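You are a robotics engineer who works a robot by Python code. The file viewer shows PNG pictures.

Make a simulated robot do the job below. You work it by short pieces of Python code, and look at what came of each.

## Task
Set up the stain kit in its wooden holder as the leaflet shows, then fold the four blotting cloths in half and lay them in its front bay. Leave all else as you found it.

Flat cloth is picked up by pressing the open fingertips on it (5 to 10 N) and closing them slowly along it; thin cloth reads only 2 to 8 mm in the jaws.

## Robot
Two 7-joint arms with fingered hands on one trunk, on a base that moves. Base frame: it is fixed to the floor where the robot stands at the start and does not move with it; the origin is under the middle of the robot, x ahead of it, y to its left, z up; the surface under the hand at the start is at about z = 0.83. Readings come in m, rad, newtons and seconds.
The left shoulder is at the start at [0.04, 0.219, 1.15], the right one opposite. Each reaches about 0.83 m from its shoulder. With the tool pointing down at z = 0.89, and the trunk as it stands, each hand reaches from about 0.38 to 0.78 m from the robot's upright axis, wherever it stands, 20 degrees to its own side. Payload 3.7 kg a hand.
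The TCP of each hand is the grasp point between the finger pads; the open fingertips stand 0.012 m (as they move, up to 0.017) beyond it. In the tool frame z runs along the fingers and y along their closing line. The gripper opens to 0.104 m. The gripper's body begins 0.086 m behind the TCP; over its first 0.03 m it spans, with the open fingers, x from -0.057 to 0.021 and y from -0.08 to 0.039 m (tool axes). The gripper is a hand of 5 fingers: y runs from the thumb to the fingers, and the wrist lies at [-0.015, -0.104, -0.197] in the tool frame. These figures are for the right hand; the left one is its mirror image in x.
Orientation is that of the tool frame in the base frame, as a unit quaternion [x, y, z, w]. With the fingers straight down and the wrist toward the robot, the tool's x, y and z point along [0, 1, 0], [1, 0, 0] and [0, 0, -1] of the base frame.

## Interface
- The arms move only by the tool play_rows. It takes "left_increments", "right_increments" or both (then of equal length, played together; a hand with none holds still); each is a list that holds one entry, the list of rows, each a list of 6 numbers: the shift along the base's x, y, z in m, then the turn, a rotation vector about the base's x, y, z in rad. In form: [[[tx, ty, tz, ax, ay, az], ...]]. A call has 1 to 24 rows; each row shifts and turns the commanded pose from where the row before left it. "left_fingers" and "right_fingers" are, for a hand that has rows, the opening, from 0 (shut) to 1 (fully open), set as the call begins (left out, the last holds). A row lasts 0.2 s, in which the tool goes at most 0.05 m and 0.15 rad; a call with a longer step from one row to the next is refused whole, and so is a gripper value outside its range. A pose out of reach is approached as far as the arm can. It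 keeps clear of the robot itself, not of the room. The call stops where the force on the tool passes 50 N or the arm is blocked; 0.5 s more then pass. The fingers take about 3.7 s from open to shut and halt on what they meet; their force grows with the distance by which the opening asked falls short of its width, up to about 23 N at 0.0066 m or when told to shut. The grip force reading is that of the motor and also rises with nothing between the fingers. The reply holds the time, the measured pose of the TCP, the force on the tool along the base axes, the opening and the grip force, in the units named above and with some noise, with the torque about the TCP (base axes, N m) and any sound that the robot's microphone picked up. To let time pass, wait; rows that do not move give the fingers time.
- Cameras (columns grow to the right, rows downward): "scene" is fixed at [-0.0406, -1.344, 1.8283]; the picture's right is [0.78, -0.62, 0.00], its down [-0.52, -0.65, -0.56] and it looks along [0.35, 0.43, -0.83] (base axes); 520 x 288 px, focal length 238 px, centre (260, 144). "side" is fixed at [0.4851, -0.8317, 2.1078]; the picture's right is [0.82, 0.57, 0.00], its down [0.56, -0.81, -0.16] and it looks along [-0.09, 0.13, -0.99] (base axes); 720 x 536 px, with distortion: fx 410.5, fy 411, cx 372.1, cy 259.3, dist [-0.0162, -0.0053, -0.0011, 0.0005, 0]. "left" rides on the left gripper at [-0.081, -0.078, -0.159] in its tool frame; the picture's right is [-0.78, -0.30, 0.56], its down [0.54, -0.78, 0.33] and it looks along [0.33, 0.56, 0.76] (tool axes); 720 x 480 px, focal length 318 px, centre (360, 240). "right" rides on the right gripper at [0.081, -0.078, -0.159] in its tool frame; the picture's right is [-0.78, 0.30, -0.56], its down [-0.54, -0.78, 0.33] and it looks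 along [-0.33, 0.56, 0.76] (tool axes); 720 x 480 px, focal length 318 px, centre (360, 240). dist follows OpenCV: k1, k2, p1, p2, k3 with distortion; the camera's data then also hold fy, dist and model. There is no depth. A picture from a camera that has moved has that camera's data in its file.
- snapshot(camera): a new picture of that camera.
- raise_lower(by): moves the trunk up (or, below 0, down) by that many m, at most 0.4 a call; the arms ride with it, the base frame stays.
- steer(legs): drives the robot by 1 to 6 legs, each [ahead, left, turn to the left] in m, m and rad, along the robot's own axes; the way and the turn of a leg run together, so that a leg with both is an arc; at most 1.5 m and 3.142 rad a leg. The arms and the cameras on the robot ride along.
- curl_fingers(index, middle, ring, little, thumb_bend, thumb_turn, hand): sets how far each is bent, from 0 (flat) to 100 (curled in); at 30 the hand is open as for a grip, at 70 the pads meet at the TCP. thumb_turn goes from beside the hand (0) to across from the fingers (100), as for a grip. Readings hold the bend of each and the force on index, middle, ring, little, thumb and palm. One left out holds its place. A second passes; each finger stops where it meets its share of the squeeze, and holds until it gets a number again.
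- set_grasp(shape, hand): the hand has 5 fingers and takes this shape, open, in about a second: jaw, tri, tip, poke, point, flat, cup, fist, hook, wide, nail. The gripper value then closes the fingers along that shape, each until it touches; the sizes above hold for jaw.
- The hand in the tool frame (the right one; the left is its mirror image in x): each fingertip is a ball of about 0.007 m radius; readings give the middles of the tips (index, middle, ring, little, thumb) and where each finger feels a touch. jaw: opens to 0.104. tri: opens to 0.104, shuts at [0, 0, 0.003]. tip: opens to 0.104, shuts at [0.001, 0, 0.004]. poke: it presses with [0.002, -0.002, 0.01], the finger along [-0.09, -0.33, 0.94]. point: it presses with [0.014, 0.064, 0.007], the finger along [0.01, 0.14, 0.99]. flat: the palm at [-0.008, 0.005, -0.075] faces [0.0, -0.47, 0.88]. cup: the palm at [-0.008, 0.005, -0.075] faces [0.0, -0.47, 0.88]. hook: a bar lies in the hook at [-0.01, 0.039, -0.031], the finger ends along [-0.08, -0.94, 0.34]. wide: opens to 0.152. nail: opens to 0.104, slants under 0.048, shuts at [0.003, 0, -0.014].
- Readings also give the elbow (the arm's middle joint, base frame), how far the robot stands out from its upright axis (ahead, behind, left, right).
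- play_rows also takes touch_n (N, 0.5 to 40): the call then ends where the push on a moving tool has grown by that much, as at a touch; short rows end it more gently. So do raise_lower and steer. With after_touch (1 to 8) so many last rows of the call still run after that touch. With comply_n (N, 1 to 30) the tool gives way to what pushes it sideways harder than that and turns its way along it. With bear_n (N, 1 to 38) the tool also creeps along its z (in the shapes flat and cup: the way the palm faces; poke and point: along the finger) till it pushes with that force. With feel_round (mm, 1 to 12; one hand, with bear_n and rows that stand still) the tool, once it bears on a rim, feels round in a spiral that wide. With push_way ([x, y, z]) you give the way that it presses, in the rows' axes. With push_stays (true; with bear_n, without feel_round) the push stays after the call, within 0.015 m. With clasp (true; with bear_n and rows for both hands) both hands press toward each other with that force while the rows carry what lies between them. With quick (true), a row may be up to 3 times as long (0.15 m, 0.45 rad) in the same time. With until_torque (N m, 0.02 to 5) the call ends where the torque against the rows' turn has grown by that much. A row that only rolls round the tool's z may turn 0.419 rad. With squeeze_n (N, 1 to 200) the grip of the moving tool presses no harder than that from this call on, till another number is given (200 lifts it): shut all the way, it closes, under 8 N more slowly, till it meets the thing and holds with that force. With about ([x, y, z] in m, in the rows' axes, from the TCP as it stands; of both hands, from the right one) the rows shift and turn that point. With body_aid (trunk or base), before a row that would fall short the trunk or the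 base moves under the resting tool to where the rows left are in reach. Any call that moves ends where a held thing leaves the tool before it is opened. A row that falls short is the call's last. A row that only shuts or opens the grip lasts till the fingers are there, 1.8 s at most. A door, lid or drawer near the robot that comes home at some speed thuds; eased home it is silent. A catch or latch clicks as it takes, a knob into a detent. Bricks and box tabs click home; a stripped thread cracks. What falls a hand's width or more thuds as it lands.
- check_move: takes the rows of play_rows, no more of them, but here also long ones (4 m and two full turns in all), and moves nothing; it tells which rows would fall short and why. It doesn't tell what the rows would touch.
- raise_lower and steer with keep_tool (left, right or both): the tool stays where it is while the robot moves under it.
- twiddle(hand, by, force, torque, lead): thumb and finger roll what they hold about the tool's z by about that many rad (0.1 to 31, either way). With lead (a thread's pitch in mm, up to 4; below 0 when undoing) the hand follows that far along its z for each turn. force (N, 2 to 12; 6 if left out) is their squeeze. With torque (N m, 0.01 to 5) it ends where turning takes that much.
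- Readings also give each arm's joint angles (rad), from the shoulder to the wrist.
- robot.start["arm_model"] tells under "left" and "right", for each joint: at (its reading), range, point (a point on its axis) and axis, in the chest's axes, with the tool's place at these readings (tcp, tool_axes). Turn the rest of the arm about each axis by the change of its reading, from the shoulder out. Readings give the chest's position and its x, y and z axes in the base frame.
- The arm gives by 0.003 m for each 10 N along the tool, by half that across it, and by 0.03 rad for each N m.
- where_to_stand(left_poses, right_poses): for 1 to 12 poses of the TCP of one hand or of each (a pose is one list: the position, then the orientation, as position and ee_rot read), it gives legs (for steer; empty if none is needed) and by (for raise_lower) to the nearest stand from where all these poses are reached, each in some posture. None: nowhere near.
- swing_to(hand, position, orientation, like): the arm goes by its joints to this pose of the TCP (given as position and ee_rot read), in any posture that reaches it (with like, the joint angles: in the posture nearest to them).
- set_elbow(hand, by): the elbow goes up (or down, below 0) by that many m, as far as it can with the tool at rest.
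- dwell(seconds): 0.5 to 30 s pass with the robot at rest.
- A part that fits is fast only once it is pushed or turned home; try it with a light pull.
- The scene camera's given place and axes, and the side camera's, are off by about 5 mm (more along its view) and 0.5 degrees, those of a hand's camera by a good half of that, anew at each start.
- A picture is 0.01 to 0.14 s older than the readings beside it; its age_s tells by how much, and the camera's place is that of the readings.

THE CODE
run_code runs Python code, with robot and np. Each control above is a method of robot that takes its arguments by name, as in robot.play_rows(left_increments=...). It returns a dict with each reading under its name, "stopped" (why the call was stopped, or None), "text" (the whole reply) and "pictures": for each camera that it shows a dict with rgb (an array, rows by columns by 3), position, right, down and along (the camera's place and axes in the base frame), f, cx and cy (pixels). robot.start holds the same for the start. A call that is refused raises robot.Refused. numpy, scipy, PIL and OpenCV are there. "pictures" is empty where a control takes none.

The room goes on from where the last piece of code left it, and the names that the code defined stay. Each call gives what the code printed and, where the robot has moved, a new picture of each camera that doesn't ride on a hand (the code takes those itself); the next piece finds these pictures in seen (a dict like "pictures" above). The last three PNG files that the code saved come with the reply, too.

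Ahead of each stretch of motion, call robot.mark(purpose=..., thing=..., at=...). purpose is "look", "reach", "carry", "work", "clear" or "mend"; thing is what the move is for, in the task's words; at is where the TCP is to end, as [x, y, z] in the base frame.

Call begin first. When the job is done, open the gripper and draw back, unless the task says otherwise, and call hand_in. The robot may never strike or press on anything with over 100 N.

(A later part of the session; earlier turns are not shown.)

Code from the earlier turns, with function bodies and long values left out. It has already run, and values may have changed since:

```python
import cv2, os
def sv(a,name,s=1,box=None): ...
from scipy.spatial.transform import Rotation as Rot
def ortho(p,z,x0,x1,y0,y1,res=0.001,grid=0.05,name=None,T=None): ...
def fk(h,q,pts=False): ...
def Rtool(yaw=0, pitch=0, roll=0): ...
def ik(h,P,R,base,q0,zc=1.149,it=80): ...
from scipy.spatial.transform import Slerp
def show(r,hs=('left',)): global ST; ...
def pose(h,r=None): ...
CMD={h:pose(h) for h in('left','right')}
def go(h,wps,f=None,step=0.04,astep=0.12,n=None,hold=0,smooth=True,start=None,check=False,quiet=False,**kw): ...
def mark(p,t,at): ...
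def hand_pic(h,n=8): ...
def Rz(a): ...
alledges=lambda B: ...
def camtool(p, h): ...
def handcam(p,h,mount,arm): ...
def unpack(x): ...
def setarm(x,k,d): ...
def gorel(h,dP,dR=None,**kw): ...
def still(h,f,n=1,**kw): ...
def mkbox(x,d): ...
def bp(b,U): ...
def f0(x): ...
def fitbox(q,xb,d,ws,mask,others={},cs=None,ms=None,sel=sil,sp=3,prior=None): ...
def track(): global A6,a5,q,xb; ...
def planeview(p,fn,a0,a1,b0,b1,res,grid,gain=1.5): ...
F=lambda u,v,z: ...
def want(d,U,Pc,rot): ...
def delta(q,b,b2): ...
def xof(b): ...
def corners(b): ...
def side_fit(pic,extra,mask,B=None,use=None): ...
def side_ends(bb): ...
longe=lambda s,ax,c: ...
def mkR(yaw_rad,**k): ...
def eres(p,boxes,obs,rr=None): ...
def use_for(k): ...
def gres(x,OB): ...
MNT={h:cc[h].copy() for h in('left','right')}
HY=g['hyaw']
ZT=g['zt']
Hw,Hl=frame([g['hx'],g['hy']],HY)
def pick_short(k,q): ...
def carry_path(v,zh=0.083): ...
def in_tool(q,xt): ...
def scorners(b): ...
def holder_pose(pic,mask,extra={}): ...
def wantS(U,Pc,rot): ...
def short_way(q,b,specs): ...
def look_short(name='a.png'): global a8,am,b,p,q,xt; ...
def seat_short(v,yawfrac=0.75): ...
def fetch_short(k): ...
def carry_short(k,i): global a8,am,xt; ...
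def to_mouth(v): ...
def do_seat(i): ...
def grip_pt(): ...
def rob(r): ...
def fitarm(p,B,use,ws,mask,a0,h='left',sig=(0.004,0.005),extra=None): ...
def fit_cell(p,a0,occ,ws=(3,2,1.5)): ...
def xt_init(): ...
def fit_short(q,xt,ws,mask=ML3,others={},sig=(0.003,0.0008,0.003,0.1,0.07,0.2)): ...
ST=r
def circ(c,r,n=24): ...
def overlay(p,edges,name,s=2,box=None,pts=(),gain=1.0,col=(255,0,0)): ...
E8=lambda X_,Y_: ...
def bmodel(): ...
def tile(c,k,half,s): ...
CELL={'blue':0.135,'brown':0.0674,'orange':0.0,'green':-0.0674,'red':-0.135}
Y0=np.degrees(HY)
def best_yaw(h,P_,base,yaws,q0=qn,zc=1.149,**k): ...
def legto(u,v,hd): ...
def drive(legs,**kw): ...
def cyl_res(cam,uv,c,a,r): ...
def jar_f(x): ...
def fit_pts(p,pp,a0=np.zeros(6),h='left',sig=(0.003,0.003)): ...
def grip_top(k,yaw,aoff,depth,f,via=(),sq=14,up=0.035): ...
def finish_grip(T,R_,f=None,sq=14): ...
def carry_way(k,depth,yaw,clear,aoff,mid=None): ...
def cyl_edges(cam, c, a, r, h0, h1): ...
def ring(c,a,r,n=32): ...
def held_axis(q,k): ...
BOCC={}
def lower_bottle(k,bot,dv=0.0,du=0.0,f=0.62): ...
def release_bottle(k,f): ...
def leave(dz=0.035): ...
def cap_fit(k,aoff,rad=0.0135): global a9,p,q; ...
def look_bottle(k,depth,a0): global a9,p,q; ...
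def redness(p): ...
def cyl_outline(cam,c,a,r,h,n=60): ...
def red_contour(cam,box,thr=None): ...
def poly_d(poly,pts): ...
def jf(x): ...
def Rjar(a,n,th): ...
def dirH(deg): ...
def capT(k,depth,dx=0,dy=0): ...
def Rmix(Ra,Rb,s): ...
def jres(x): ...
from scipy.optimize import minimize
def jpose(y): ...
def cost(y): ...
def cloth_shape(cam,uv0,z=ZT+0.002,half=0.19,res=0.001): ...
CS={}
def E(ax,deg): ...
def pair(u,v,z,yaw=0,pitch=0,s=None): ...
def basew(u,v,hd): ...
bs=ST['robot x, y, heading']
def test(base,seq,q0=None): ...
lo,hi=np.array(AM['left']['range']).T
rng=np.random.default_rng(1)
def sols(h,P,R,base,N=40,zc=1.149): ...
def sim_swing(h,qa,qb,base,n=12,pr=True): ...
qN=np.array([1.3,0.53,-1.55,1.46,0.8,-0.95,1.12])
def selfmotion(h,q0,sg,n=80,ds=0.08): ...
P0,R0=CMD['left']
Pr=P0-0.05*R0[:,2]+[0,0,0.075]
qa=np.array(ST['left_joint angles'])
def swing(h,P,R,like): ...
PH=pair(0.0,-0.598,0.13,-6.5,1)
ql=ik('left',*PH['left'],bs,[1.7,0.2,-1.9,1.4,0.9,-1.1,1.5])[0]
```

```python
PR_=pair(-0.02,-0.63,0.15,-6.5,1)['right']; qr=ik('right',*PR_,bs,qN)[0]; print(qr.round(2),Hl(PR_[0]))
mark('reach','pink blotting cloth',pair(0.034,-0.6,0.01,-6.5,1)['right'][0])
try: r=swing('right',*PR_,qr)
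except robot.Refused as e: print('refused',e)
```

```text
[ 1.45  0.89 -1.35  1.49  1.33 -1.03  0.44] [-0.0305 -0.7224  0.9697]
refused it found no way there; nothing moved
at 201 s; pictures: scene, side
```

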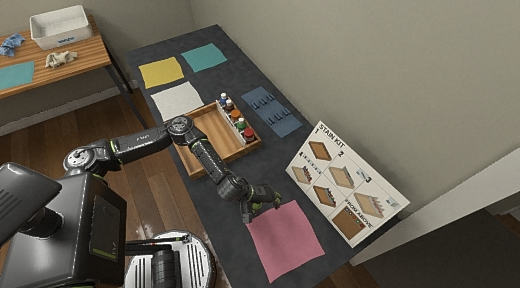

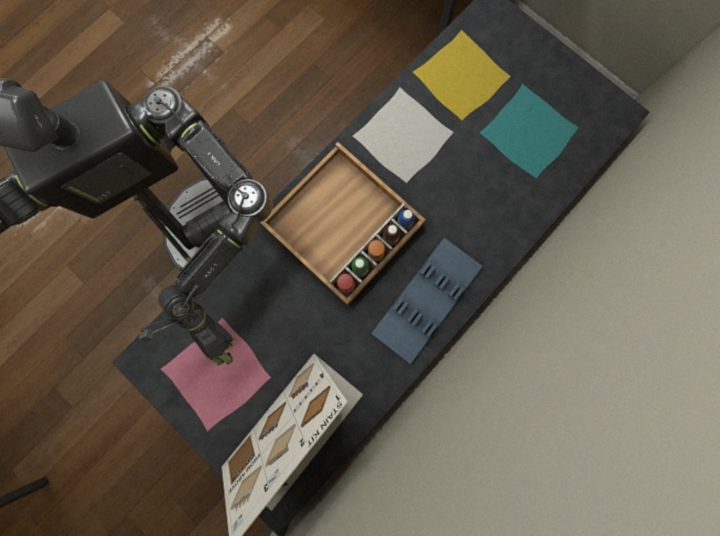

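```python
qS=np.array(ST['right_joint angles']); Rb=E('z',np.degrees(bs[2])); ob_=np.array([bs[0],bs[1],1.149])
def seg(qa,qb,n=8):
    W_=[]
    for s in np.linspace(0,1,n+1):
        p_,r_,Ps,As=fk('right',qa+(qb-qa)*s,True); W_.append([p_,p_+r_@[0.081,-0.078,-0.159],Ps[5],Ps[3]])
    W_=np.array(W_); T_=W_[:,0]; A,B=T_[0],T_[-1]; L=np.linalg.norm(B-A)+1e-9; d=(B-A)/L
    dev=np.linalg.norm(T_-(A+np.clip((T_-A)@d,0,L)[:,None]*d),axis=1).max(); sink=min(A[2],B[2])-T_[:,2].min()
    return W_,dev,sink,np.linalg.norm(np.diff(T_,axis=0),axis=1).sum()
def pcost(x,qe,pr=False):
    Q=[qS]+list(x.reshape(-1,7))+[qe]; c=0
    for a_,b_ in zip(Q[:-1],Q[1:]):
        W_,dev,sink,L=seg(a_,b_)
        c+=L*2+0.25*np.abs(b_-a_).max()+0.05*np.linalg.norm(b_-a_)+40*max(0,dev-0.16)+40*max(0,sink-0.03)
        c+=30*np.maximum(0,-0.2-W_[:,:3,2]).sum()+30*np.maximum(0,W_[:,3,1]+0.24).sum()+30*np.maximum(0,0.36-np.linalg.norm(W_[:,:3,:2],axis=2)).sum()+30*np.maximum(0,W_[:,:3,1]+0.15).sum()
        if pr: print('dev',round(dev,3),'sink',round(sink,3),'L',round(L,2))
    for q_ in Q[1:-1]: c+=20*np.maximum(0,0.15-np.minimum(q_-lo,hi-q_)).sum()
    return c
import time; t0=time.time(); best=[]
for i in range(5):
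    x0=(qS+qr)/2+rng.normal(0,0.5,7); x0[0]=rng.uniform(0.3,1.4)
    m=minimize(pcost,x0,args=(qr,),method='Powell',options=dict(maxfev=900,xtol=0.02,ftol=0.005)); best.append((m.fun,m.x)); print(round(m.fun,2),m.x.round(2),round(time.time()-t0))
    if time.time()-t0>50: break
best.sort(key=lambda b:b[0]); qm=best[0][1]; pcost(qm,qr,True)
sim_swing('right',qS,qm,bs,n=6); sim_swing('right',qm,qr,bs,n=6)
```

```text
6.98 [-0.16  1.44  0.45  0.44  2.23  0.37  1.42] 1
7.64 [-0.07  1.32  0.04  0.6   2.08  1.15  1.3 ] 2
4.61 [-0.15  1.15  1.2   0.48  2.71 -0.9   0.5 ] 3
8.15 [0.03 1.04 0.56 0.63 1.21 1.29 0.59] 3
7.53 [-0.11  1.29  0.52  0.53  1.68  0.85  0.44] 4
dev 0.142 sink 0.017 L 0.61
dev 0.141 sink 0.0 L 0.86
  tcp [-0.55 -0.91  0.27] cam [-0.6  -0.82  0.43] wr [-0.66 -0.9   0.47] el [-0.43 -0.73  0.56] 0.0
  tcp [-0.66 -1.05  0.26] cam [-0.6  -0.91  0.38] wr [-0.61 -0.97  0.46] el [-0.38 -0.78  0.45] 0.1
  tcp [-0.71 -1.17  0.33] cam [-0.62 -1.    0.34] wr [-0.57 -1.03  0.43] el [-0.39 -0.81  0.34] 0.14
  tcp [-0.69 -1.25  0.39] cam [-0.64 -1.08  0.31] wr [-0.55 -1.08  0.36] el [-0.44 -0.83  0.25] 0.12
  tcp [-0.62 -1.29  0.4 ] cam [-0.67 -1.14  0.29] wr [-0.57 -1.11  0.29] el [-0.51 -0.83  0.2 ] 0.09
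  tcp [-0.58 -1.29  0.37] cam [-0.7  -1.17  0.27] wr [-0.62 -1.12  0.23] el [-0.59 -0.83  0.19] 0.05
  tcp [-0.57 -1.25  0.34] cam [-0.74 -1.18  0.28] wr [-0.69 -1.12  0.2 ] el [-0.66 -0.83  0.22] 0.0
  tcp [-0.57 -1.25  0.34] cam [-0.74 -1.18  0.28] wr [-0.69 -1.12  0.2 ] el [-0.66 -0.83  0.22] 0.0
  tcp [-0.39 -1.2   0.31] cam [-0.58 -1.19  0.3 ] wr [-0.58 -1.13  0.21] el [-0.62 -0.84  0.2 ] 0.09
  tcp [-0.23 -1.1   0.27] cam [-0.41 -1.14  0.32] wr [-0.45 -1.1   0.23] el [-0.57 -0.84  0.2 ] 0.14
  tcp [-0.11 -0.98  0.24] cam [-0.26 -1.04  0.35] wr [-0.32 -1.04  0.26] el [-0.53 -0.84  0.21] 0.13
  tcp [-0.05 -0.85  0.21] cam [-0.16 -0.9   0.37] wr [-0.22 -0.95  0.3 ] el [-0.48 -0.84  0.23] 0.09
  tcp [-0.02 -0.76  0.18] cam [-0.11 -0.76  0.36] wr [-0.16 -0.85  0.33] el [-0.45 -0.84  0.27] 0.04
  tcp [-0.03 -0.72  0.15] cam [-0.11 -0.66  0.32] wr [-0.14 -0.76  0.34] el [-0.42 -0.83  0.31] 0.0
at 201 s; pictures: none, as the robot has not moved
```

```python
def pcost2(x,qe,pr=False):
    Q=[qS]+list(x.reshape(-1,7))+[qe]; c=0
    for a_,b_ in zip(Q[:-1],Q[1:]):
        W_,dev,sink,L=seg(a_,b_)
        c+=L*2+0.25*np.abs(b_-a_).max()+0.05*np.linalg.norm(b_-a_)+30*max(0,dev-0.17)+30*max(0,sink-0.035)
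        c+=20*np.maximum(0,-0.2-W_[:,:3,2]).sum()+20*np.maximum(0,W_[:,3,1]+0.24).sum()+20*np.maximum(0,0.36-np.linalg.norm(W_[:,:3,:2],axis=2)).sum()+20*np.maximum(0,W_[:,:3,1]+0.15).sum()
        c+=3*max(0,-0.7-W_[:,:3,1].min())
        if pr: print('dev',round(dev,3),'sink',round(sink,3),'L',round(L,2))
    for q_ in Q[1:-1]: c+=20*np.maximum(0,0.15-np.minimum(q_-lo,hi-q_)).sum()
    return c
t0=time.time(); best=[]
while time.time()-t0<45:
    x0=lo+(hi-lo)*rng.uniform(0.15,0.85,7)
    m=minimize(pcost2,x0,args=(qr,),method='SLSQP',options=dict(maxiter=60)); best.append((m.fun,m.x))
best.sort(key=lambda b:b[0]); print(len(best))
for b_ in best[:8]: print(round(b_[0],2),b_[1].round(2))
qm=best[0][1]; pcost2(qm,qr,True)
sim_swing('right',qS,qm,bs,n=6); sim_swing('right',qm,qr,bs,n=6)
pr_=hand_pic('right',3); sv(pr_['rgb'],'a.png',1.6); print(pr_['position'],pr_['along'],pr_['right'])
```

```text
37
4.21 [-0.28  0.84  0.23  1.82  1.    1.85  2.26]
4.21 [-0.25  0.87  0.25  1.71  1.05  1.82  2.15]
4.24 [-0.37  0.86  0.45  1.62  0.9   1.8   2.24]
4.25 [-0.34  0.76  0.43  1.77  1.12  1.86  0.97]
4.27 [-0.42  0.65  0.65  1.77  1.14  1.59  1.21]
4.29 [-0.35  1.04  0.32  1.45  1.09  1.85  2.85]
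4.29 [-0.43  0.58  0.71  1.8   1.24  1.49  0.95]
4.3 [-0.32  0.7   0.57  1.68  1.25  1.25  2.6 ]
dev 0.167 sink 0.009 L 0.45
dev 0.17 sink 0.0 L 0.77
  tcp [-0.55 -0.91  0.27] cam [-0.6  -0.82  0.43] wr [-0.66 -0.9   0.47] el [-0.43 -0.73  0.56] 0.0
  tcp [-0.63 -0.89  0.27] cam [-0.57 -0.83  0.44] wr [-0.63 -0.9   0.49] el [-0.37 -0.77  0.45] 0.09
  tcp [-0.68 -0.87  0.32] cam [-0.52 -0.85  0.43] wr [-0.57 -0.9   0.51] el [-0.36 -0.79  0.34] 0.14
  tcp [-0.67 -0.85  0.38] cam [-0.47 -0.87  0.39] wr [-0.48 -0.9   0.49] el [-0.4  -0.8   0.23] 0.17
  tcp [-0.61 -0.85  0.41] cam [-0.45 -0.89  0.32] wr [-0.39 -0.9   0.41] el [-0.47 -0.79  0.15] 0.15
  tcp [-0.54 -0.85  0.39] cam [-0.45 -0.9   0.23] wr [-0.35 -0.89  0.28] el [-0.57 -0.78  0.11] 0.08
  tcp [-0.49 -0.84  0.33] cam [-0.48 -0.89  0.14] wr [-0.38 -0.85  0.13] el [-0.67 -0.77  0.12] 0.0
  tcp [-0.49 -0.84  0.33] cam [-0.48 -0.89  0.14] wr [-0.38 -0.85  0.13] el [-0.67 -0.77  0.12] 0.0
  tcp [-0.33 -0.84  0.36] cam [-0.41 -0.86  0.19] wr [-0.32 -0.83  0.14] el [-0.61 -0.78  0.12] 0.1
  tcp [-0.17 -0.8   0.37] cam [-0.32 -0.83  0.25] wr [-0.26 -0.8   0.17] el [-0.55 -0.8   0.13] 0.16
  tcp [-0.04 -0.73  0.34] cam [-0.23 -0.78  0.31] wr [-0.21 -0.78  0.2 ] el [-0.5  -0.81  0.16] 0.17
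  tcp [ 0.02 -0.67  0.27] cam [-0.15 -0.71  0.34] wr [-0.18 -0.76  0.25] el [-0.46 -0.82  0.2 ] 0.14
  tcp [ 0.02 -0.66  0.19] cam [-0.11 -0.66  0.33] wr [-0.15 -0.75  0.29] el [-0.43 -0.83  0.25] 0.09
  tcp [-0.03 -0.72  0.15] cam [-0.11 -0.66  0.32] wr [-0.14 -0.76  0.34] el [-0.42 -0.83  0.31] 0.0
[-0.4748 -1.3476  1.2484] [ 0.3805 -0.5219 -0.7635] [-0.0395 -0.834   0.5504]
at 201 s; pictures: a.png
```

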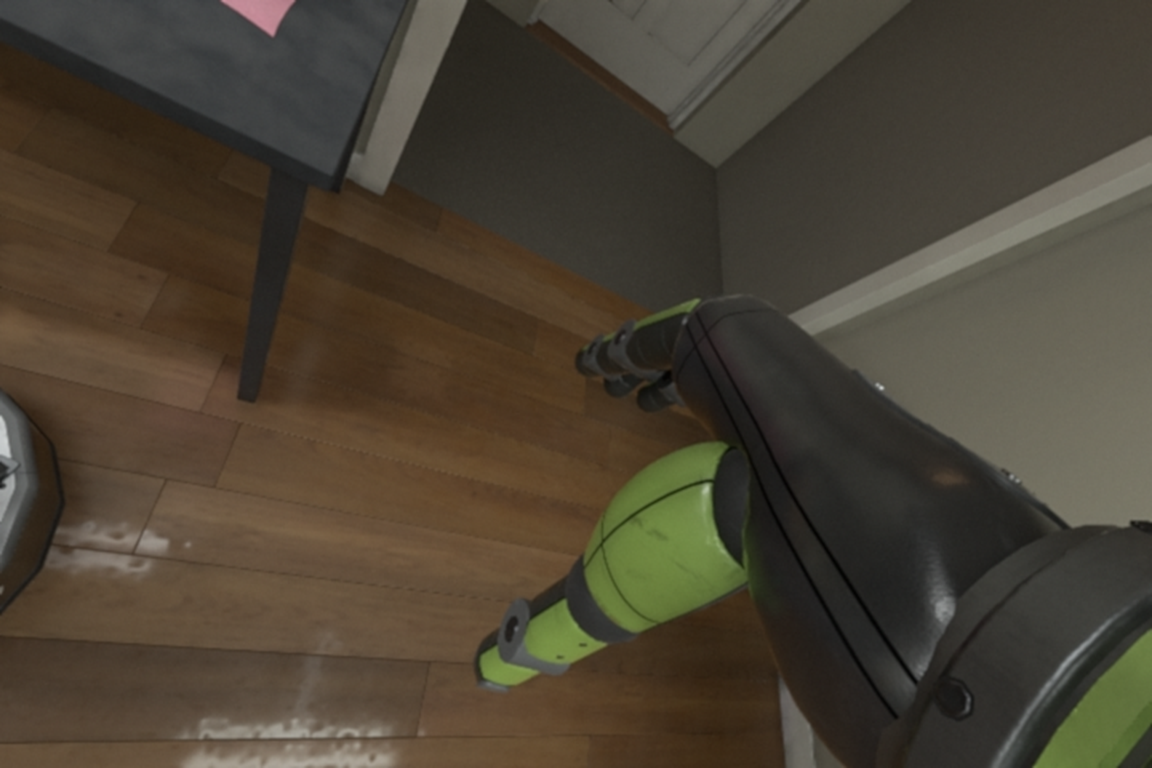

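```python
def pcost3(x,qe,pr=False):
    Q=[qS]+list(x.reshape(-1,7))+[qe]; c=0
    for a_,b_ in zip(Q[:-1],Q[1:]):
        W_,dev,sink,L=seg(a_,b_)
        c+=L*2+0.25*np.abs(b_-a_).max()+0.12*np.abs(b_-a_).sum()+30*max(0,dev-0.175)+30*max(0,sink-0.035)
        c+=20*np.maximum(0,-0.22-W_[:,:3,2]).sum()+20*np.maximum(0,W_[:,3,1]+0.28).sum()+20*np.maximum(0,0.40-np.linalg.norm(W_[:,:3,:2],axis=2)).sum()+20*np.maximum(0,W_[:,:3,1]+0.19).sum()
        c+=1*max(0,-0.8-W_[:,:3,1].min())
        if pr: print('dev',round(dev,3),'sink',round(sink,3),'L',round(L,2))
    for q_ in Q[1:-1]: c+=20*np.maximum(0,0.2-np.minimum(q_-lo,hi-q_)).sum()+1.0*max(0,abs(q_[5])-1.1)
    return c
t0=time.time(); best=[]
while time.time()-t0<40:
    x0=np.array([-0.2,0.8,0.5,1.3,1.3,0.6,0.7])+rng.normal(0,0.4,7)
    m=minimize(pcost3,x0,args=(qr,),method='SLSQP',options=dict(maxiter=80)); best.append((m.fun,m.x))
best.sort(key=lambda b:b[0]); print(len(best))
for b_ in best[:6]: print(round(b_[0],2),b_[1].round(2))
qm=best[0][1]; pcost3(qm,qr,True)
sim_swing('right',qS,qm,bs,n=6); sim_swing('right',qm,qr,bs,n=6)
```

```text
36
5.37 [-0.32  0.64  0.77  1.49  1.3   1.1   0.82]
5.37 [-0.32  0.64  0.77  1.49  1.3   1.1   0.82]
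5.37 [-0.32  0.64  0.77  1.49  1.3   1.1   0.82]
5.37 [-0.32  0.64  0.77  1.49  1.3   1.1   0.82]
5.37 [-0.32  0.64  0.77  1.49  1.3   1.1   0.82]
5.37 [-0.32  0.64  0.77  1.49  1.3   1.1   0.82]
dev 0.175 sink 0.018 L 0.49
dev 0.175 sink 0.0 L 0.91
  tcp [-0.55 -0.91  0.27] cam [-0.6  -0.82  0.43] wr [-0.66 -0.9   0.47] el [-0.43 -0.73  0.56] 0.0
  tcp [-0.63 -0.93  0.26] cam [-0.58 -0.84  0.42] wr [-0.61 -0.92  0.48] el [-0.36 -0.76  0.45] 0.08
  tcp [-0.69 -0.95  0.29] cam [-0.56 -0.86  0.4 ] wr [-0.54 -0.95  0.46] el [-0.35 -0.78  0.33] 0.15
  tcp [-0.7  -0.98  0.35] cam [-0.53 -0.88  0.37] wr [-0.48 -0.97  0.41] el [-0.38 -0.78  0.21] 0.17
  tcp [-0.66 -1.02  0.39] cam [-0.52 -0.9   0.33] wr [-0.45 -0.98  0.32] el [-0.46 -0.77  0.12] 0.16
  tcp [-0.58 -1.06  0.38] cam [-0.51 -0.92  0.27] wr [-0.45 -0.98  0.21] el [-0.57 -0.75  0.08] 0.1
  tcp [-0.52 -1.09  0.3 ] cam [-0.54 -0.92  0.2 ] wr [-0.51 -0.97  0.11] el [-0.68 -0.73  0.09] 0.0
  tcp [-0.52 -1.09  0.3 ] cam [-0.54 -0.92  0.2 ] wr [-0.51 -0.97  0.11] el [-0.68 -0.73  0.09] 0.0
  tcp [-0.3  -1.07  0.28] cam [-0.4  -0.92  0.23] wr [-0.38 -0.94  0.12] el [-0.61 -0.75  0.09] 0.12
  tcp [-0.11 -0.97  0.29] cam [-0.28 -0.87  0.27] wr [-0.28 -0.89  0.17] el [-0.54 -0.78  0.11] 0.17
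  tcp [ 0.   -0.83  0.29] cam [-0.19 -0.8   0.31] wr [-0.21 -0.84  0.22] el [-0.49 -0.79  0.14] 0.16
  tcp [ 0.04 -0.72  0.25] cam [-0.13 -0.72  0.34] wr [-0.17 -0.79  0.27] el [-0.45 -0.81  0.19] 0.12
  tcp [ 0.03 -0.68  0.19] cam [-0.11 -0.67  0.33] wr [-0.14 -0.77  0.31] el [-0.43 -0.82  0.25] 0.08
  tcp [-0.03 -0.72  0.15] cam [-0.11 -0.66  0.32] wr [-0.14 -0.76  0.34] el [-0.42 -0.83  0.31] 0.0
at 201 s; pictures: none, as the robot has not moved
```

```python
p_,r_=fk('right',qm); Pm=ob_+Rb@p_; Rm=Rb@r_
try:
    r=swing('right',Pm,Rm,qm)
    if not r['stopped']:
        print(sim_swing('right',np.array(ST['right_joint angles']),qr,bs,pr=False))
        r=swing('right',*PR_,qr)
except robot.Refused as e: print('refused',e)
```

```text
refused it found no way there; nothing moved
at 201 s; pictures: scene, side
```

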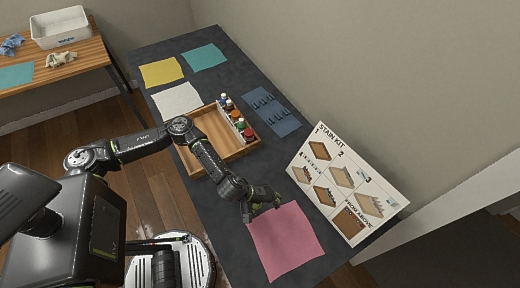

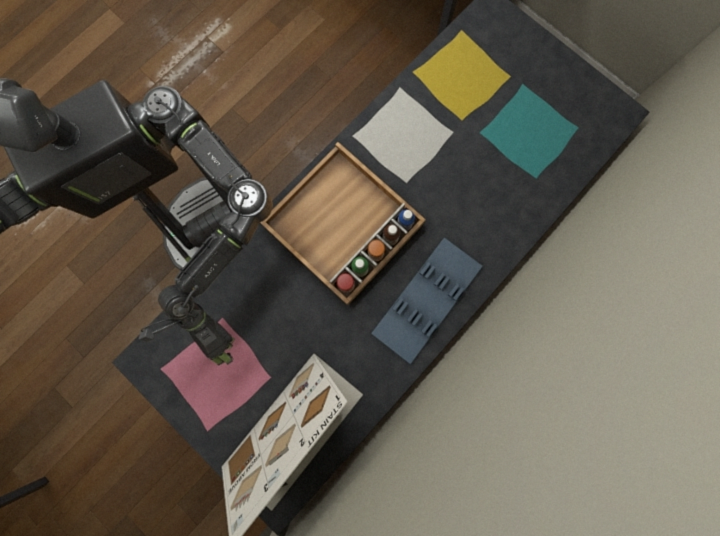

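```python
def jpath(Q,n):
    # smooth joint path through via (quadratic Bezier hitting the via), sampled tool poses
    out=[]
    for s in np.linspace(0,1,n+1)[1:]:
        q_=Q[0]+(Q[1]-Q[0])*2*s if s<0.5 else Q[1]+(Q[2]-Q[1])*(2*s-1)
        p_,r_=fk('right',q_); out.append((ob_+Rb@p_,Rb@r_))
    return out
def rows_of(P0,R0,wps):
    rows=[]
    for P1,R1_ in wps:
        rows.append([float(v) for v in np.r_[P1-P0,Rot.from_matrix(R1_@R0.T).as_rotvec()]]); P0,R0=P1,R1_
    return rows
wp=jpath([qS,qm,qr],14); wp[-1]=PR_
rw=rows_of(*pose('right'),wp); print(np.round([[np.linalg.norm(r_[:3]),np.linalg.norm(r_[3:])] for r_ in rw],2).T)
print(robot.check_move(right_increments=[rw])['text'])
# a pose that only the natural posture reaches
tst=(F(-0.1,-0.72,0.1),Rtool(Y0-15,45,7))
print(robot.check_move(right_increments=[rows_of(*pose('right'),wp+[tst])])['text'])
print(robot.check_move(right_increments=[rows_of(*pose('right'),[(F(-0.3,-0.85,0.25),Rtool(-20)),PR_,tst])])['text'])
```

```text
[[0.07 0.07 0.06 0.06 0.07 0.08 0.09 0.19 0.19 0.17 0.13 0.09 0.06 0.07]
 [0.51 0.52 0.52 0.53 0.53 0.53 0.54 0.44 0.44 0.44 0.45 0.45 0.45 0.45]]
every row is in reach
right fingertips at the last pose, as now bent (base frame): [[0.163, -1.332, 0.97], [0.161, -1.349, 0.967], [0.157, -1.366, 0.969], [0.152, -1.382, 0.986], [0.046, -1.317, 0.968]]
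every row is in reach
right fingertips at the last pose, as now bent (base frame): [[0.077, -1.326, 0.96], [0.074, -1.343, 0.959], [0.066, -1.358, 0.96], [0.046, -1.369, 0.971], [-0.001, -1.3, 0.878]]
right hand would fall short: row 3 (row 3: joint 3, 5 at its end (1 is at the shoulder); short by 0.018 m and 0.175 rad; another posture of the arm reaches the last pose; with body_aid the robot looks for a place from which the rows are in reach)
right fingertips at the last pose, as now bent (base frame): [[0.077, -1.326, 0.96], [0.073, -1.343, 0.959], [0.065, -1.358, 0.96], [0.046, -1.369, 0.971], [-0.001, -1.299, 0.878]]
at 201 s; pictures: scene, side
```

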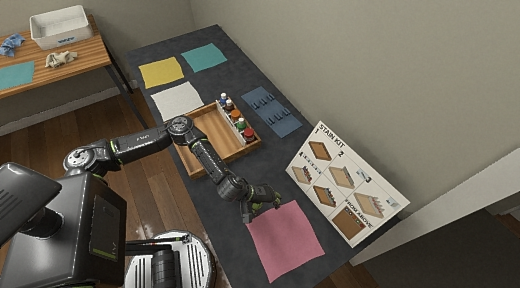

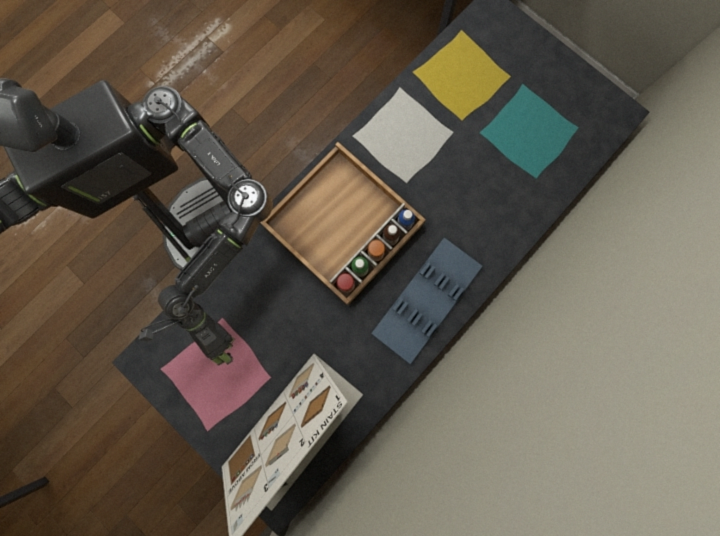

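```python
def bez(x,qe,s):
    a_,b_=x[:7],x[7:]; s=np.asarray(s)[:,None]
    return (1-s)**3*qS+3*s*(1-s)**2*a_+3*s*s*(1-s)*b_+s**3*qe
def bcost(x,qe,pr=False,n=12):
    Q=bez(x,qe,np.linspace(0,1,n+1)); W_=[];RR=[]
    for q_ in Q:
        p_,r_,Ps,As=fk('right',q_,True); W_.append([p_,p_+r_@[0.081,-0.078,-0.159],Ps[5],Ps[3]]); RR.append(r_)
    W_=np.array(W_); dL=np.linalg.norm(np.diff(W_[:,0],axis=0),axis=1)
    dA=np.array([np.arccos(np.clip((np.trace(RR[i+1]@RR[i].T)-1)/2,-1,1)) for i in range(n)])
    c=2.5*dL.sum()+dA.sum()+0.15*np.abs(np.diff(Q,axis=0)).sum()+0.5*(np.diff(Q,axis=0)**2).sum()
    near=W_[:,:3,0]>0.18
    c+=30*(np.maximum(0,-0.2-W_[:,:3,2])*near).sum()+30*np.maximum(0,-0.32-W_[:,:3,2]).sum()+20*np.maximum(0,W_[:,3,1]+0.28).sum()+20*np.maximum(0,0.40-np.linalg.norm(W_[:,:3,:2],axis=2)).sum()+20*np.maximum(0,W_[:,:3,1]+0.19).sum()
    c+=5*np.maximum(0,-0.85-W_[:,0,1]).sum()+20*np.maximum(0,0.25-np.minimum(Q-lo,hi-Q)).sum()+5*np.maximum(0,1.0-Q[:,3]).sum()
    if pr: print('L',dL.sum().round(2),'A',dA.sum().round(2))
    return c
t0=time.time(); best=[]
while time.time()-t0<40:
    x0=np.r_[qm,qm]+rng.normal(0,0.4,14)
    m=minimize(bcost,x0,args=(qr,),method='SLSQP',options=dict(maxiter=80)); best.append((m.fun,m.x))
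best.sort(key=lambda b:b[0]); print([round(b_[0],2) for b_ in best[:6]]); xb=best[0][1]; bcost(xb,qr,True)
def bposes(x,s):
    out=[]
    for q_ in bez(x,qr,s): p_,r_=fk('right',q_); out.append((ob_+Rb@p_,Rb@r_))
    return out
for q_,w in zip(bez(xb,qr,np.linspace(0,1,11)),bposes(xb,np.linspace(0,1,11))): print(q_.round(2),(Hl(w[0])-[0,0,ZT]).round(2),w[1][:,2].round(2))
wp=bposes(xb,np.linspace(0,1,21)[1:]); wp[-1]=PR_
print(robot.check_move(right_increments=[rows_of(*pose('right'),wp+[tst])])['text'])
```

```text
[np.float64(11.43), np.float64(11.43), np.float64(11.43), np.float64(11.43), np.float64(11.43), np.float64(11.43)]
L 0.89 A 6.3
[2.45 0.39 1.3  1.9  1.3  1.67 0.82] [-0.55 -0.91  0.27] [ 0.01  0.   -1.  ]
[1.75 0.2  0.98 1.77 1.31 1.74 0.81] [-0.55 -0.94  0.33] [-0.76 -0.07 -0.65]
[1.21 0.15 0.7  1.67 1.32 1.7  0.79] [-0.49 -0.96  0.36] [-0.97 -0.24  0.02]
[0.84 0.21 0.44 1.6  1.32 1.57 0.75] [-0.41 -0.97  0.38] [-0.71 -0.4   0.59]
[0.6  0.34 0.19 1.55 1.32 1.36 0.69] [-0.3  -0.97  0.39] [-0.16 -0.43  0.89]
[ 0.49  0.51 -0.05  1.52  1.32  1.07  0.63] [-0.18 -0.93  0.39] [ 0.43 -0.27  0.86]
[ 0.5   0.69 -0.29  1.5   1.32  0.73  0.57] [-0.07 -0.86  0.35] [0.85 0.01 0.53]
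[ 0.61  0.85 -0.53  1.49  1.32  0.34  0.52] [ 0.   -0.8   0.28] [0.97 0.24 0.02]
[ 0.82  0.96 -0.79  1.49  1.32 -0.09  0.48] [ 0.02 -0.77  0.21] [ 0.81  0.33 -0.48]
[ 1.1   0.98 -1.05  1.49  1.32 -0.55  0.45] [ 0.   -0.75  0.15] [ 0.47  0.29 -0.84]
[ 1.45  0.89 -1.35  1.49  1.33 -1.03  0.44] [-0.03 -0.72  0.15] [ 0.04  0.12 -0.99]
every row is in reach
right fingertips at the last pose, as now bent (base frame): [[0.077, -1.326, 0.96], [0.073, -1.343, 0.959], [0.065, -1.358, 0.96], [0.046, -1.369, 0.971], [-0.002, -1.299, 0.877]]
at 201 s; pictures: scene, side
```

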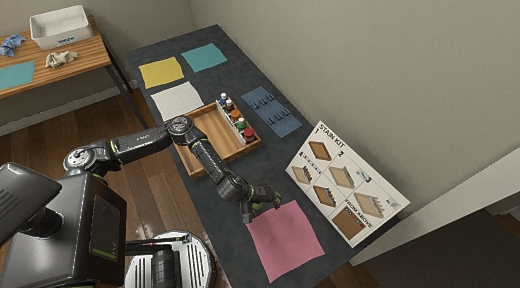

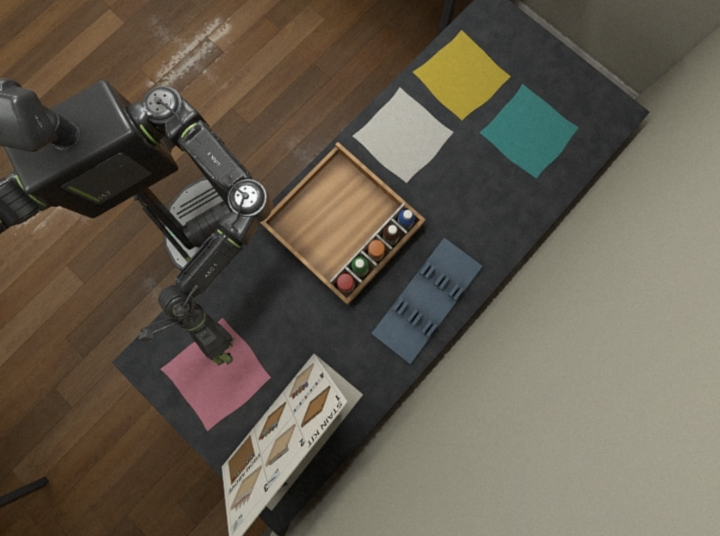

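```python
ss=np.linspace(0,1,401); PP_=bposes(xb,ss); ang=np.r_[0,np.cumsum([Rot.from_matrix(PP_[i+1][1]@PP_[i][1].T).magnitude() for i in range(400)])]
w=np.ones(24); w[0]=0.55; w[-1]=0.7; tg=np.cumsum(w)*0.145
s_=np.interp(tg,ang,ss); wp=bposes(xb,s_); print(s_[-1],bez(xb,qr,s_[-1:]).round(2))
P0,R0=pose('right'); off=P0-PP_[0][0]; dR=R0@PP_[0][1].T; print(off,Rot.from_matrix(dR).magnitude())
wp=[(P_+off*(1-i/24),Rmix(dR,np.eye(3),i/24)@R_) for i,(P_,R_) in enumerate(wp)]
rw=rows_of(P0,R0,wp); print(max(np.linalg.norm(r_[:3]) for r_ in rw),max(np.linalg.norm(r_[3:]) for r_ in rw))
print(robot.check_move(right_increments=[rw])['text'])
r=robot.set_grasp(shape='tri',hand='right')
r=robot.play_rows(right_increments=[rw],right_fingers=0.6); show(r,('right',)); CMD['right']=pose('right')
print(Hl(np.array(r['right_elbow']))-[0,0,ZT]); print(sim_swing('right',np.array(ST['right_joint angles']),qr,bs,n=8))
```

```text
0.46886177441952437 [[0.51 0.45 0.02 1.53 1.32 1.17 0.65]]
[ 0.0009 -0.0054 -0.0046] 0.004241057623463852
0.030050943466550434 0.1450001534113915
every row is in reach
right fingertips at the last pose, as now bent (base frame): [[-0.158, -1.558, 1.216], [-0.148, -1.57, 1.21], [-0.138, -1.58, 1.199], [-0.132, -1.582, 1.176], [-0.069, -1.482, 1.218]]
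t 207.9 stopped: None base [-0.3538, -0.8687, -0.404] chest z 1.148
right [-0.1132 -1.5216  1.2141] H [-0.2193 -0.9433  1.2141] rpy [ 155.1    2.8 -137.2] F [-0.2, -1.1, 0.5] T [-0.07, 0.02, -0.02] w 0.0622 gf 0.1 ff [0.0, 0.0, 0.0, 0.0, 0.0, 0.0] q [0.51 0.34 0.14 1.57 1.2  1.04 0.66]
  | right joints allow a turn about the tool's z of: [4.014, -6.283]
[-0.4373 -0.6986  0.0784]
  tcp [-0.22 -0.94  0.4 ] cam [-0.28 -0.79  0.29] wr [-0.2  -0.81  0.22] el [-0.44 -0.7   0.08] 0.0
  tcp [-0.13 -0.87  0.46] cam [-0.24 -0.76  0.34] wr [-0.18 -0.78  0.26] el [-0.42 -0.72  0.11] 0.12
  tcp [-0.05 -0.79  0.48] cam [-0.2  -0.73  0.38] wr [-0.16 -0.76  0.29] el [-0.41 -0.74  0.14] 0.22
  tcp [ 0.01 -0.7   0.47] cam [-0.17 -0.69  0.41] wr [-0.14 -0.74  0.31] el [-0.4  -0.76  0.17] 0.27
  tcp [ 0.05 -0.64  0.43] cam [-0.15 -0.66  0.41] wr [-0.13 -0.72  0.33] el [-0.39 -0.78  0.2 ] 0.28
  tcp [ 0.06 -0.61  0.36] cam [-0.12 -0.63  0.4 ] wr [-0.13 -0.72  0.34] el [-0.39 -0.79  0.23] 0.25
  tcp [ 0.06 -0.62  0.28] cam [-0.11 -0.62  0.38] wr [-0.13 -0.72  0.34] el [-0.4  -0.81  0.26] 0.19
  tcp [ 0.02 -0.66  0.2 ] cam [-0.1  -0.63  0.35] wr [-0.13 -0.74  0.34] el [-0.41 -0.82  0.28] 0.1
  tcp [-0.03 -0.72  0.15] cam [-0.11 -0.66  0.32] wr [-0.14 -0.76  0.34] el [-0.42 -0.83  0.31] 0.0
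(np.float64(0.2836525356317008), np.float64(0.0))
at 208 s; pictures: scene, side
```

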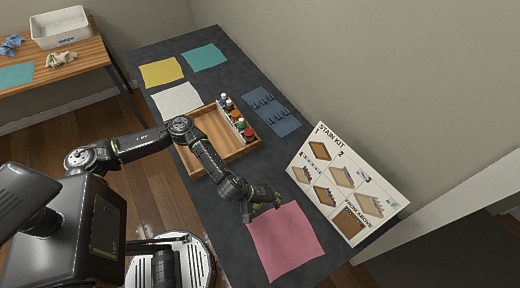

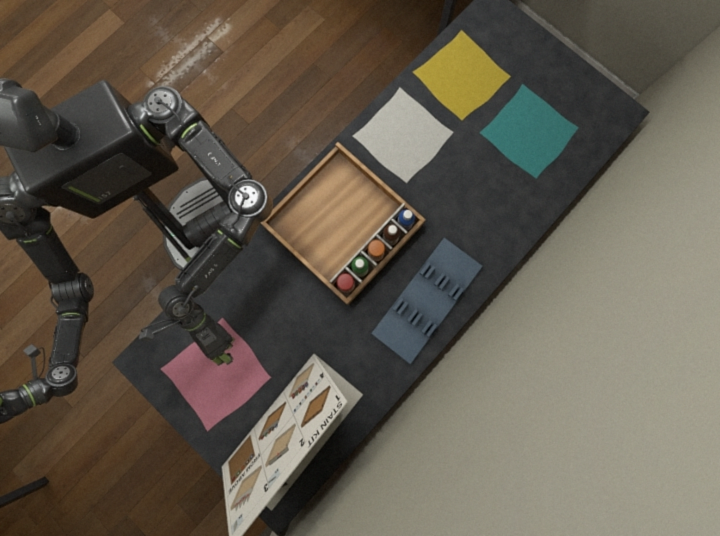

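```python
a0_=tg[-1]; w=np.ones(23); w[0]=0.7; w[-1]=0.45; tg2=a0_+np.cumsum(w)/w.sum()*(ang[-1]-a0_)
wp=bposes(xb,np.interp(tg2,ang,ss)); wp[-1]=PR_
rw=rows_of(*CMD['right'],wp); print(max(np.linalg.norm(r_[:3]) for r_ in rw),max(np.linalg.norm(r_[3:]) for r_ in rw))
t=robot.check_move(right_increments=[rows_of(*CMD['right'],wp+[tst])])['text']; print(t)
if t.startswith('every'):
    r=robot.play_rows(right_increments=[rw+[[0.0]*6]]); show(r,('left','right')); CMD['right']=PR_ if not r['stopped'] else pose('right')
    print(pose('right')[0]-PR_[0], r['left_fingertips'], r['right_fingertips'])
    pl=hand_pic('left',4); pr_=hand_pic('right',4); sv(np.vstack([pl['rgb'],pr_['rgb']]),'a.png',1.4)
print(MNT)
```

```text
0.029372651779965276 0.132510154759747
every row is in reach
right fingertips at the last pose, as now bent (base frame): [[0.067, -1.319, 0.944], [0.061, -1.337, 0.942], [-0.014, -1.33, 0.95], [-0.022, -1.339, 0.953], [0.013, -1.307, 0.889]]
t 213.5 stopped: None base [-0.3538, -0.8687, -0.404] chest z 1.148
left [ 0.1756 -1.1202  0.9499] H [ 0.0108 -0.5056  0.9499] rpy [ -7.   -1.1 -18.4] F [-0.1, -0.1, -0.3] T [-0.01, -0.02, 0.01] w 0.0622 gf 0.0 ff [0.0, 0.1, 0.0, 0.1, 0.1, 0.0] q [ 1.54  0.24 -1.55  1.47  0.91 -1.32  1.42]
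right [ 0.1057 -1.3284  0.969 ] H [-0.0295 -0.7215  0.969 ] rpy [  6.9  -1.  -10.6] F [0.1, -0.5, -0.2] T [0.08, 0.01, 0.04] w 0.0622 gf 0.0 ff [0.0, 0.0, 0.1, 0.1, 0.0, 0.0] q [ 1.46  0.89 -1.35  1.52  1.32 -1.04  0.47]
  | right joints allow a turn about the tool's z of: [2.269, -1.396]
[ 0.0012  0.0007 -0.0007] [[-0.0092, 0.0372, 0.0038], [0.0092, 0.0376, 0.0038], [0.0251, -0.0068, -0.0549], [0.0359, -0.0085, -0.0614], [-0.0001, -0.0397, 0.0029]] [[0.0092, 0.0378, 0.0042], [-0.0086, 0.0383, 0.004], [-0.0248, -0.0073, -0.0551], [-0.0357, -0.0083, -0.0607], [-0.0003, -0.0386, 0.0031]]
{'left': array([ 0.0009, -0.0014, -0.0038,  0.0008,  0.0019, -0.0016]), 'right': array([-0.0016,  0.0033,  0.0007,  0.0014, -0.0038, -0.0017])}
at 214 s; pictures: scene, side, a.png
```

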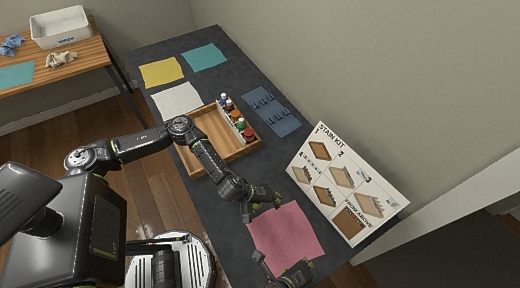

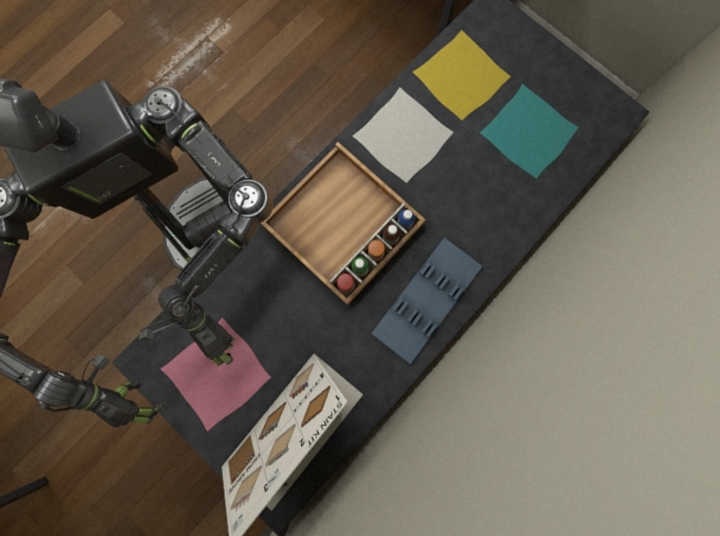

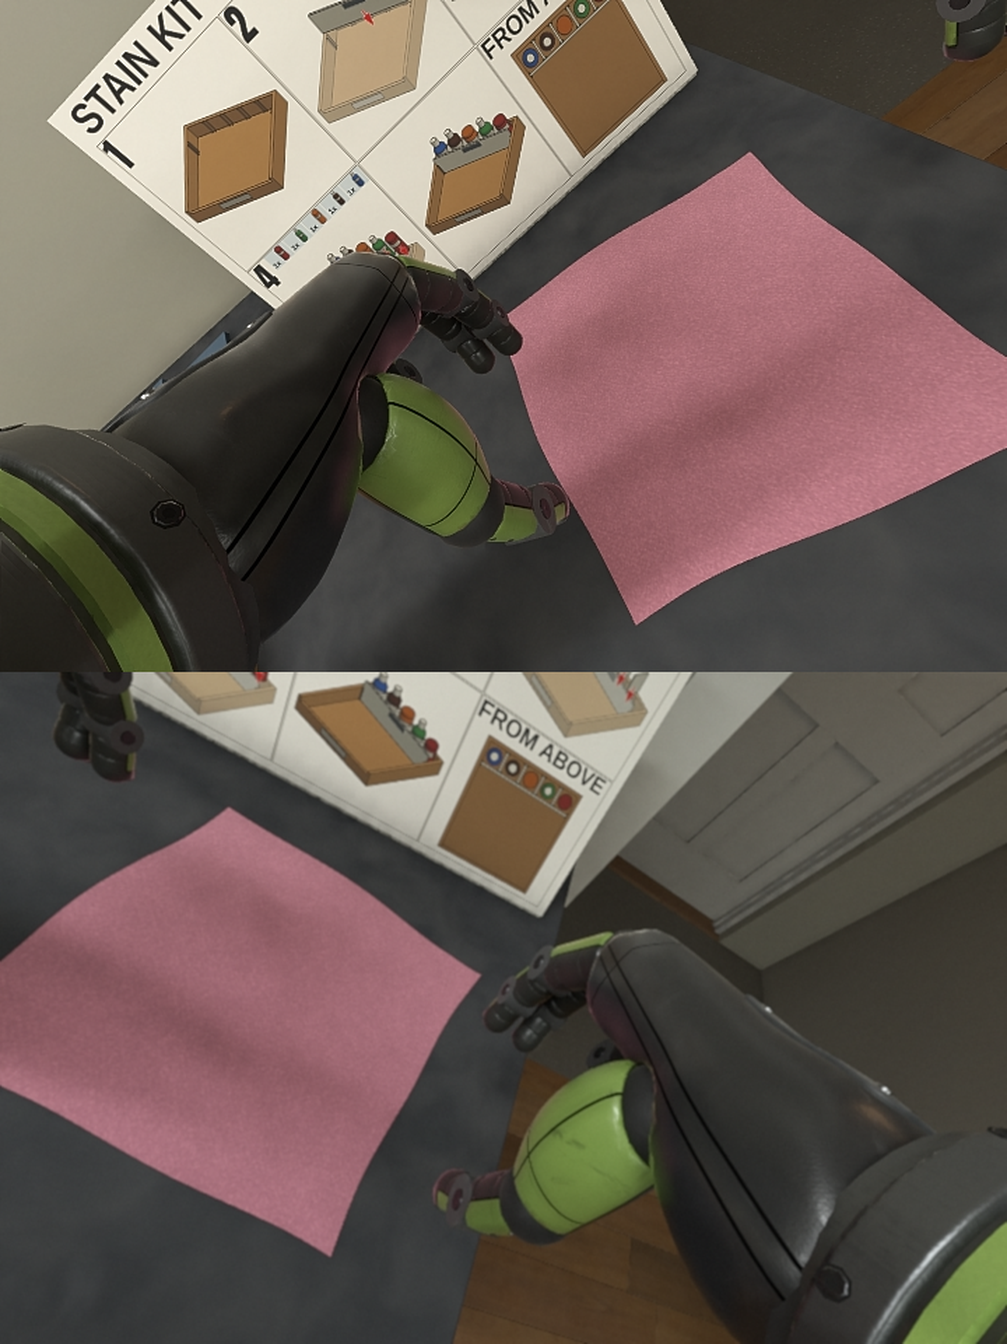

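```python
ims=[]
for h,pc in(('left',pl),('right',pr_)):
    qq=handcam(pc,h,MNT[h],np.zeros(6))
    im=ortho(qq,ZT+0.002,-0.13,0.2,-0.77,-0.44,0.0005,0.05,T=Hw)
    ct=np.c_[(-0.44-CS['pink']['P'][:,1])/0.0005,(0.2-CS['pink']['P'][:,0])/0.0005].astype(np.int32)
    cv2.polylines(im,[ct],True,(0,255,0),1); ims.append(im)
sv(np.hstack(ims),'a.png',1.1)
```

```text
at 214 s; pictures: a.png
```

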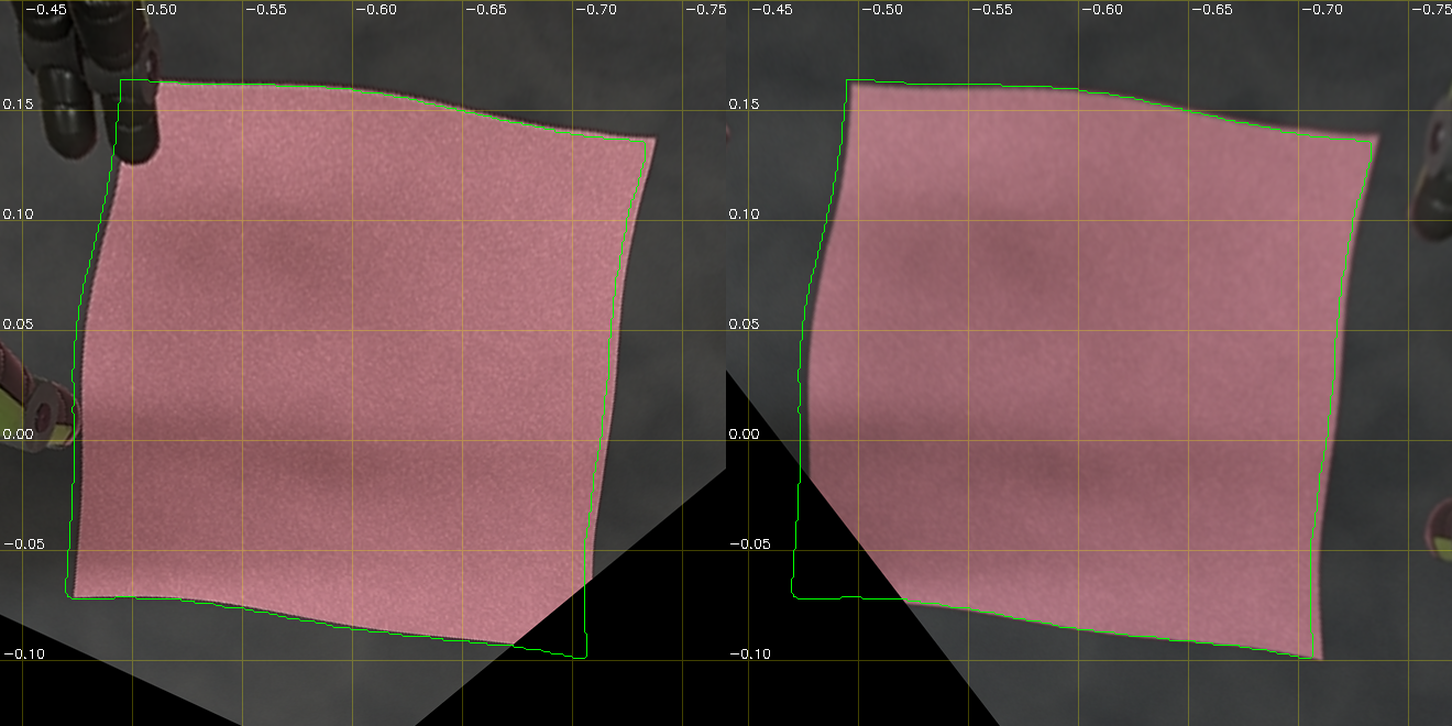

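```python
HH=('left','right')
def rows2(wps,step=0.04,astep=0.12,n=None,smooth=True):
    """common timing for both hands along waypoints given as dicts"""
    seqs={h:[CMD[h]]+[w[h] for w in wps] for h in HH}
    L=[max(max(np.linalg.norm(seqs[h][i+1][0]-seqs[h][i][0])/step,Rot.from_matrix(seqs[h][i+1][1]@seqs[h][i][1].T).magnitude()/astep,1e-6) for h in HH) for i in range(len(wps))]
    T=np.r_[0,np.cumsum(L)]; N=n or max(1,int(np.ceil(T[-1]-1e-9))+(1 if smooth and T[-1]>2 else 0)); w=np.ones(N)
    if smooth and N>3: w[0]=0.55; w[-1]=0.45
    s=np.clip(np.r_[0,np.cumsum(w)]/w.sum()*T[-1],0,T[-1]); out={}
    for h in HH:
        PP=np.stack([np.interp(s,T,[x[0][k] for x in seqs[h]]) for k in range(3)],1); RR=Slerp(T,Rot.from_matrix(np.array([x[1] for x in seqs[h]])))(s)
        out[h]=[[float(v) for v in np.r_[PP[i+1]-PP[i],(RR[i+1]*RR[i].inv()).as_rotvec()]] for i in range(N)]
    return out
def play2(rows,f=None,**kw):
    a={h+'_increments':[rows[h]] for h in HH}
    if f is not None: a.update({h+'_fingers':float(f) for h in HH})
    r=robot.play_rows(**a,**kw); show(r,HH); return r
def go2(wps,f=None,step=0.04,astep=0.12,n=None,hold=0,smooth=True,check=False,**kw):
    rows=rows2(wps,step,astep,n,smooth)
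    for h in HH: rows[h]+=[[0.0]*6]*hold
    if check: print(len(rows['left']),robot.check_move(**{h+'_increments':[rows[h]] for h in HH})['text']); return
    r=play2(rows,f,**kw)
    for h in HH: CMD[h]=pose(h,r) if (r['stopped'] or 'bear_n' in kw) else wps[-1][h]
    return r
def still2(n,f=None,**kw):
    r=play2({h:[[0.0]*6]*n for h in HH},f,**kw)
    if r['stopped'] or 'bear_n' in kw:
        for h in HH: CMD[h]=pose(h,r)
    return r
def both_pics(name='a.png',s=1.4,n=3,gain=1.0):
    global pl,pr_
    pl=hand_pic('left',n); pr_=hand_pic('right',n); sv(np.clip(np.vstack([pl['rgb'],pr_['rgb']])*gain,0,255),name,s)
HS=0.094
PK=(0.034,-0.599,-6.5)
W=[pair(PK[0],PK[1],0.06,PK[2],1),pair(PK[0],PK[1],0.02,PK[2],1)]
go2(W+[pair(PK[0],PK[1],0.01,PK[2],1),pair(0.0,-0.58,0.18,PK[2],10)],check=True)
```

```text
10 every row is in reach
left fingertips at the last pose, as now bent (base frame): [[0.21, -1.122, 1.003], [0.216, -1.105, 1.001], [0.173, -1.067, 1.05], [0.175, -1.055, 1.055], [0.142, -1.089, 0.99]]
right fingertips at the last pose, as now bent (base frame): [[0.17, -1.281, 1.002], [0.167, -1.299, 1.0], [0.11, -1.311, 1.049], [0.106, -1.322, 1.053], [0.094, -1.276, 0.989]]
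at 214 s; pictures: scene, side
```

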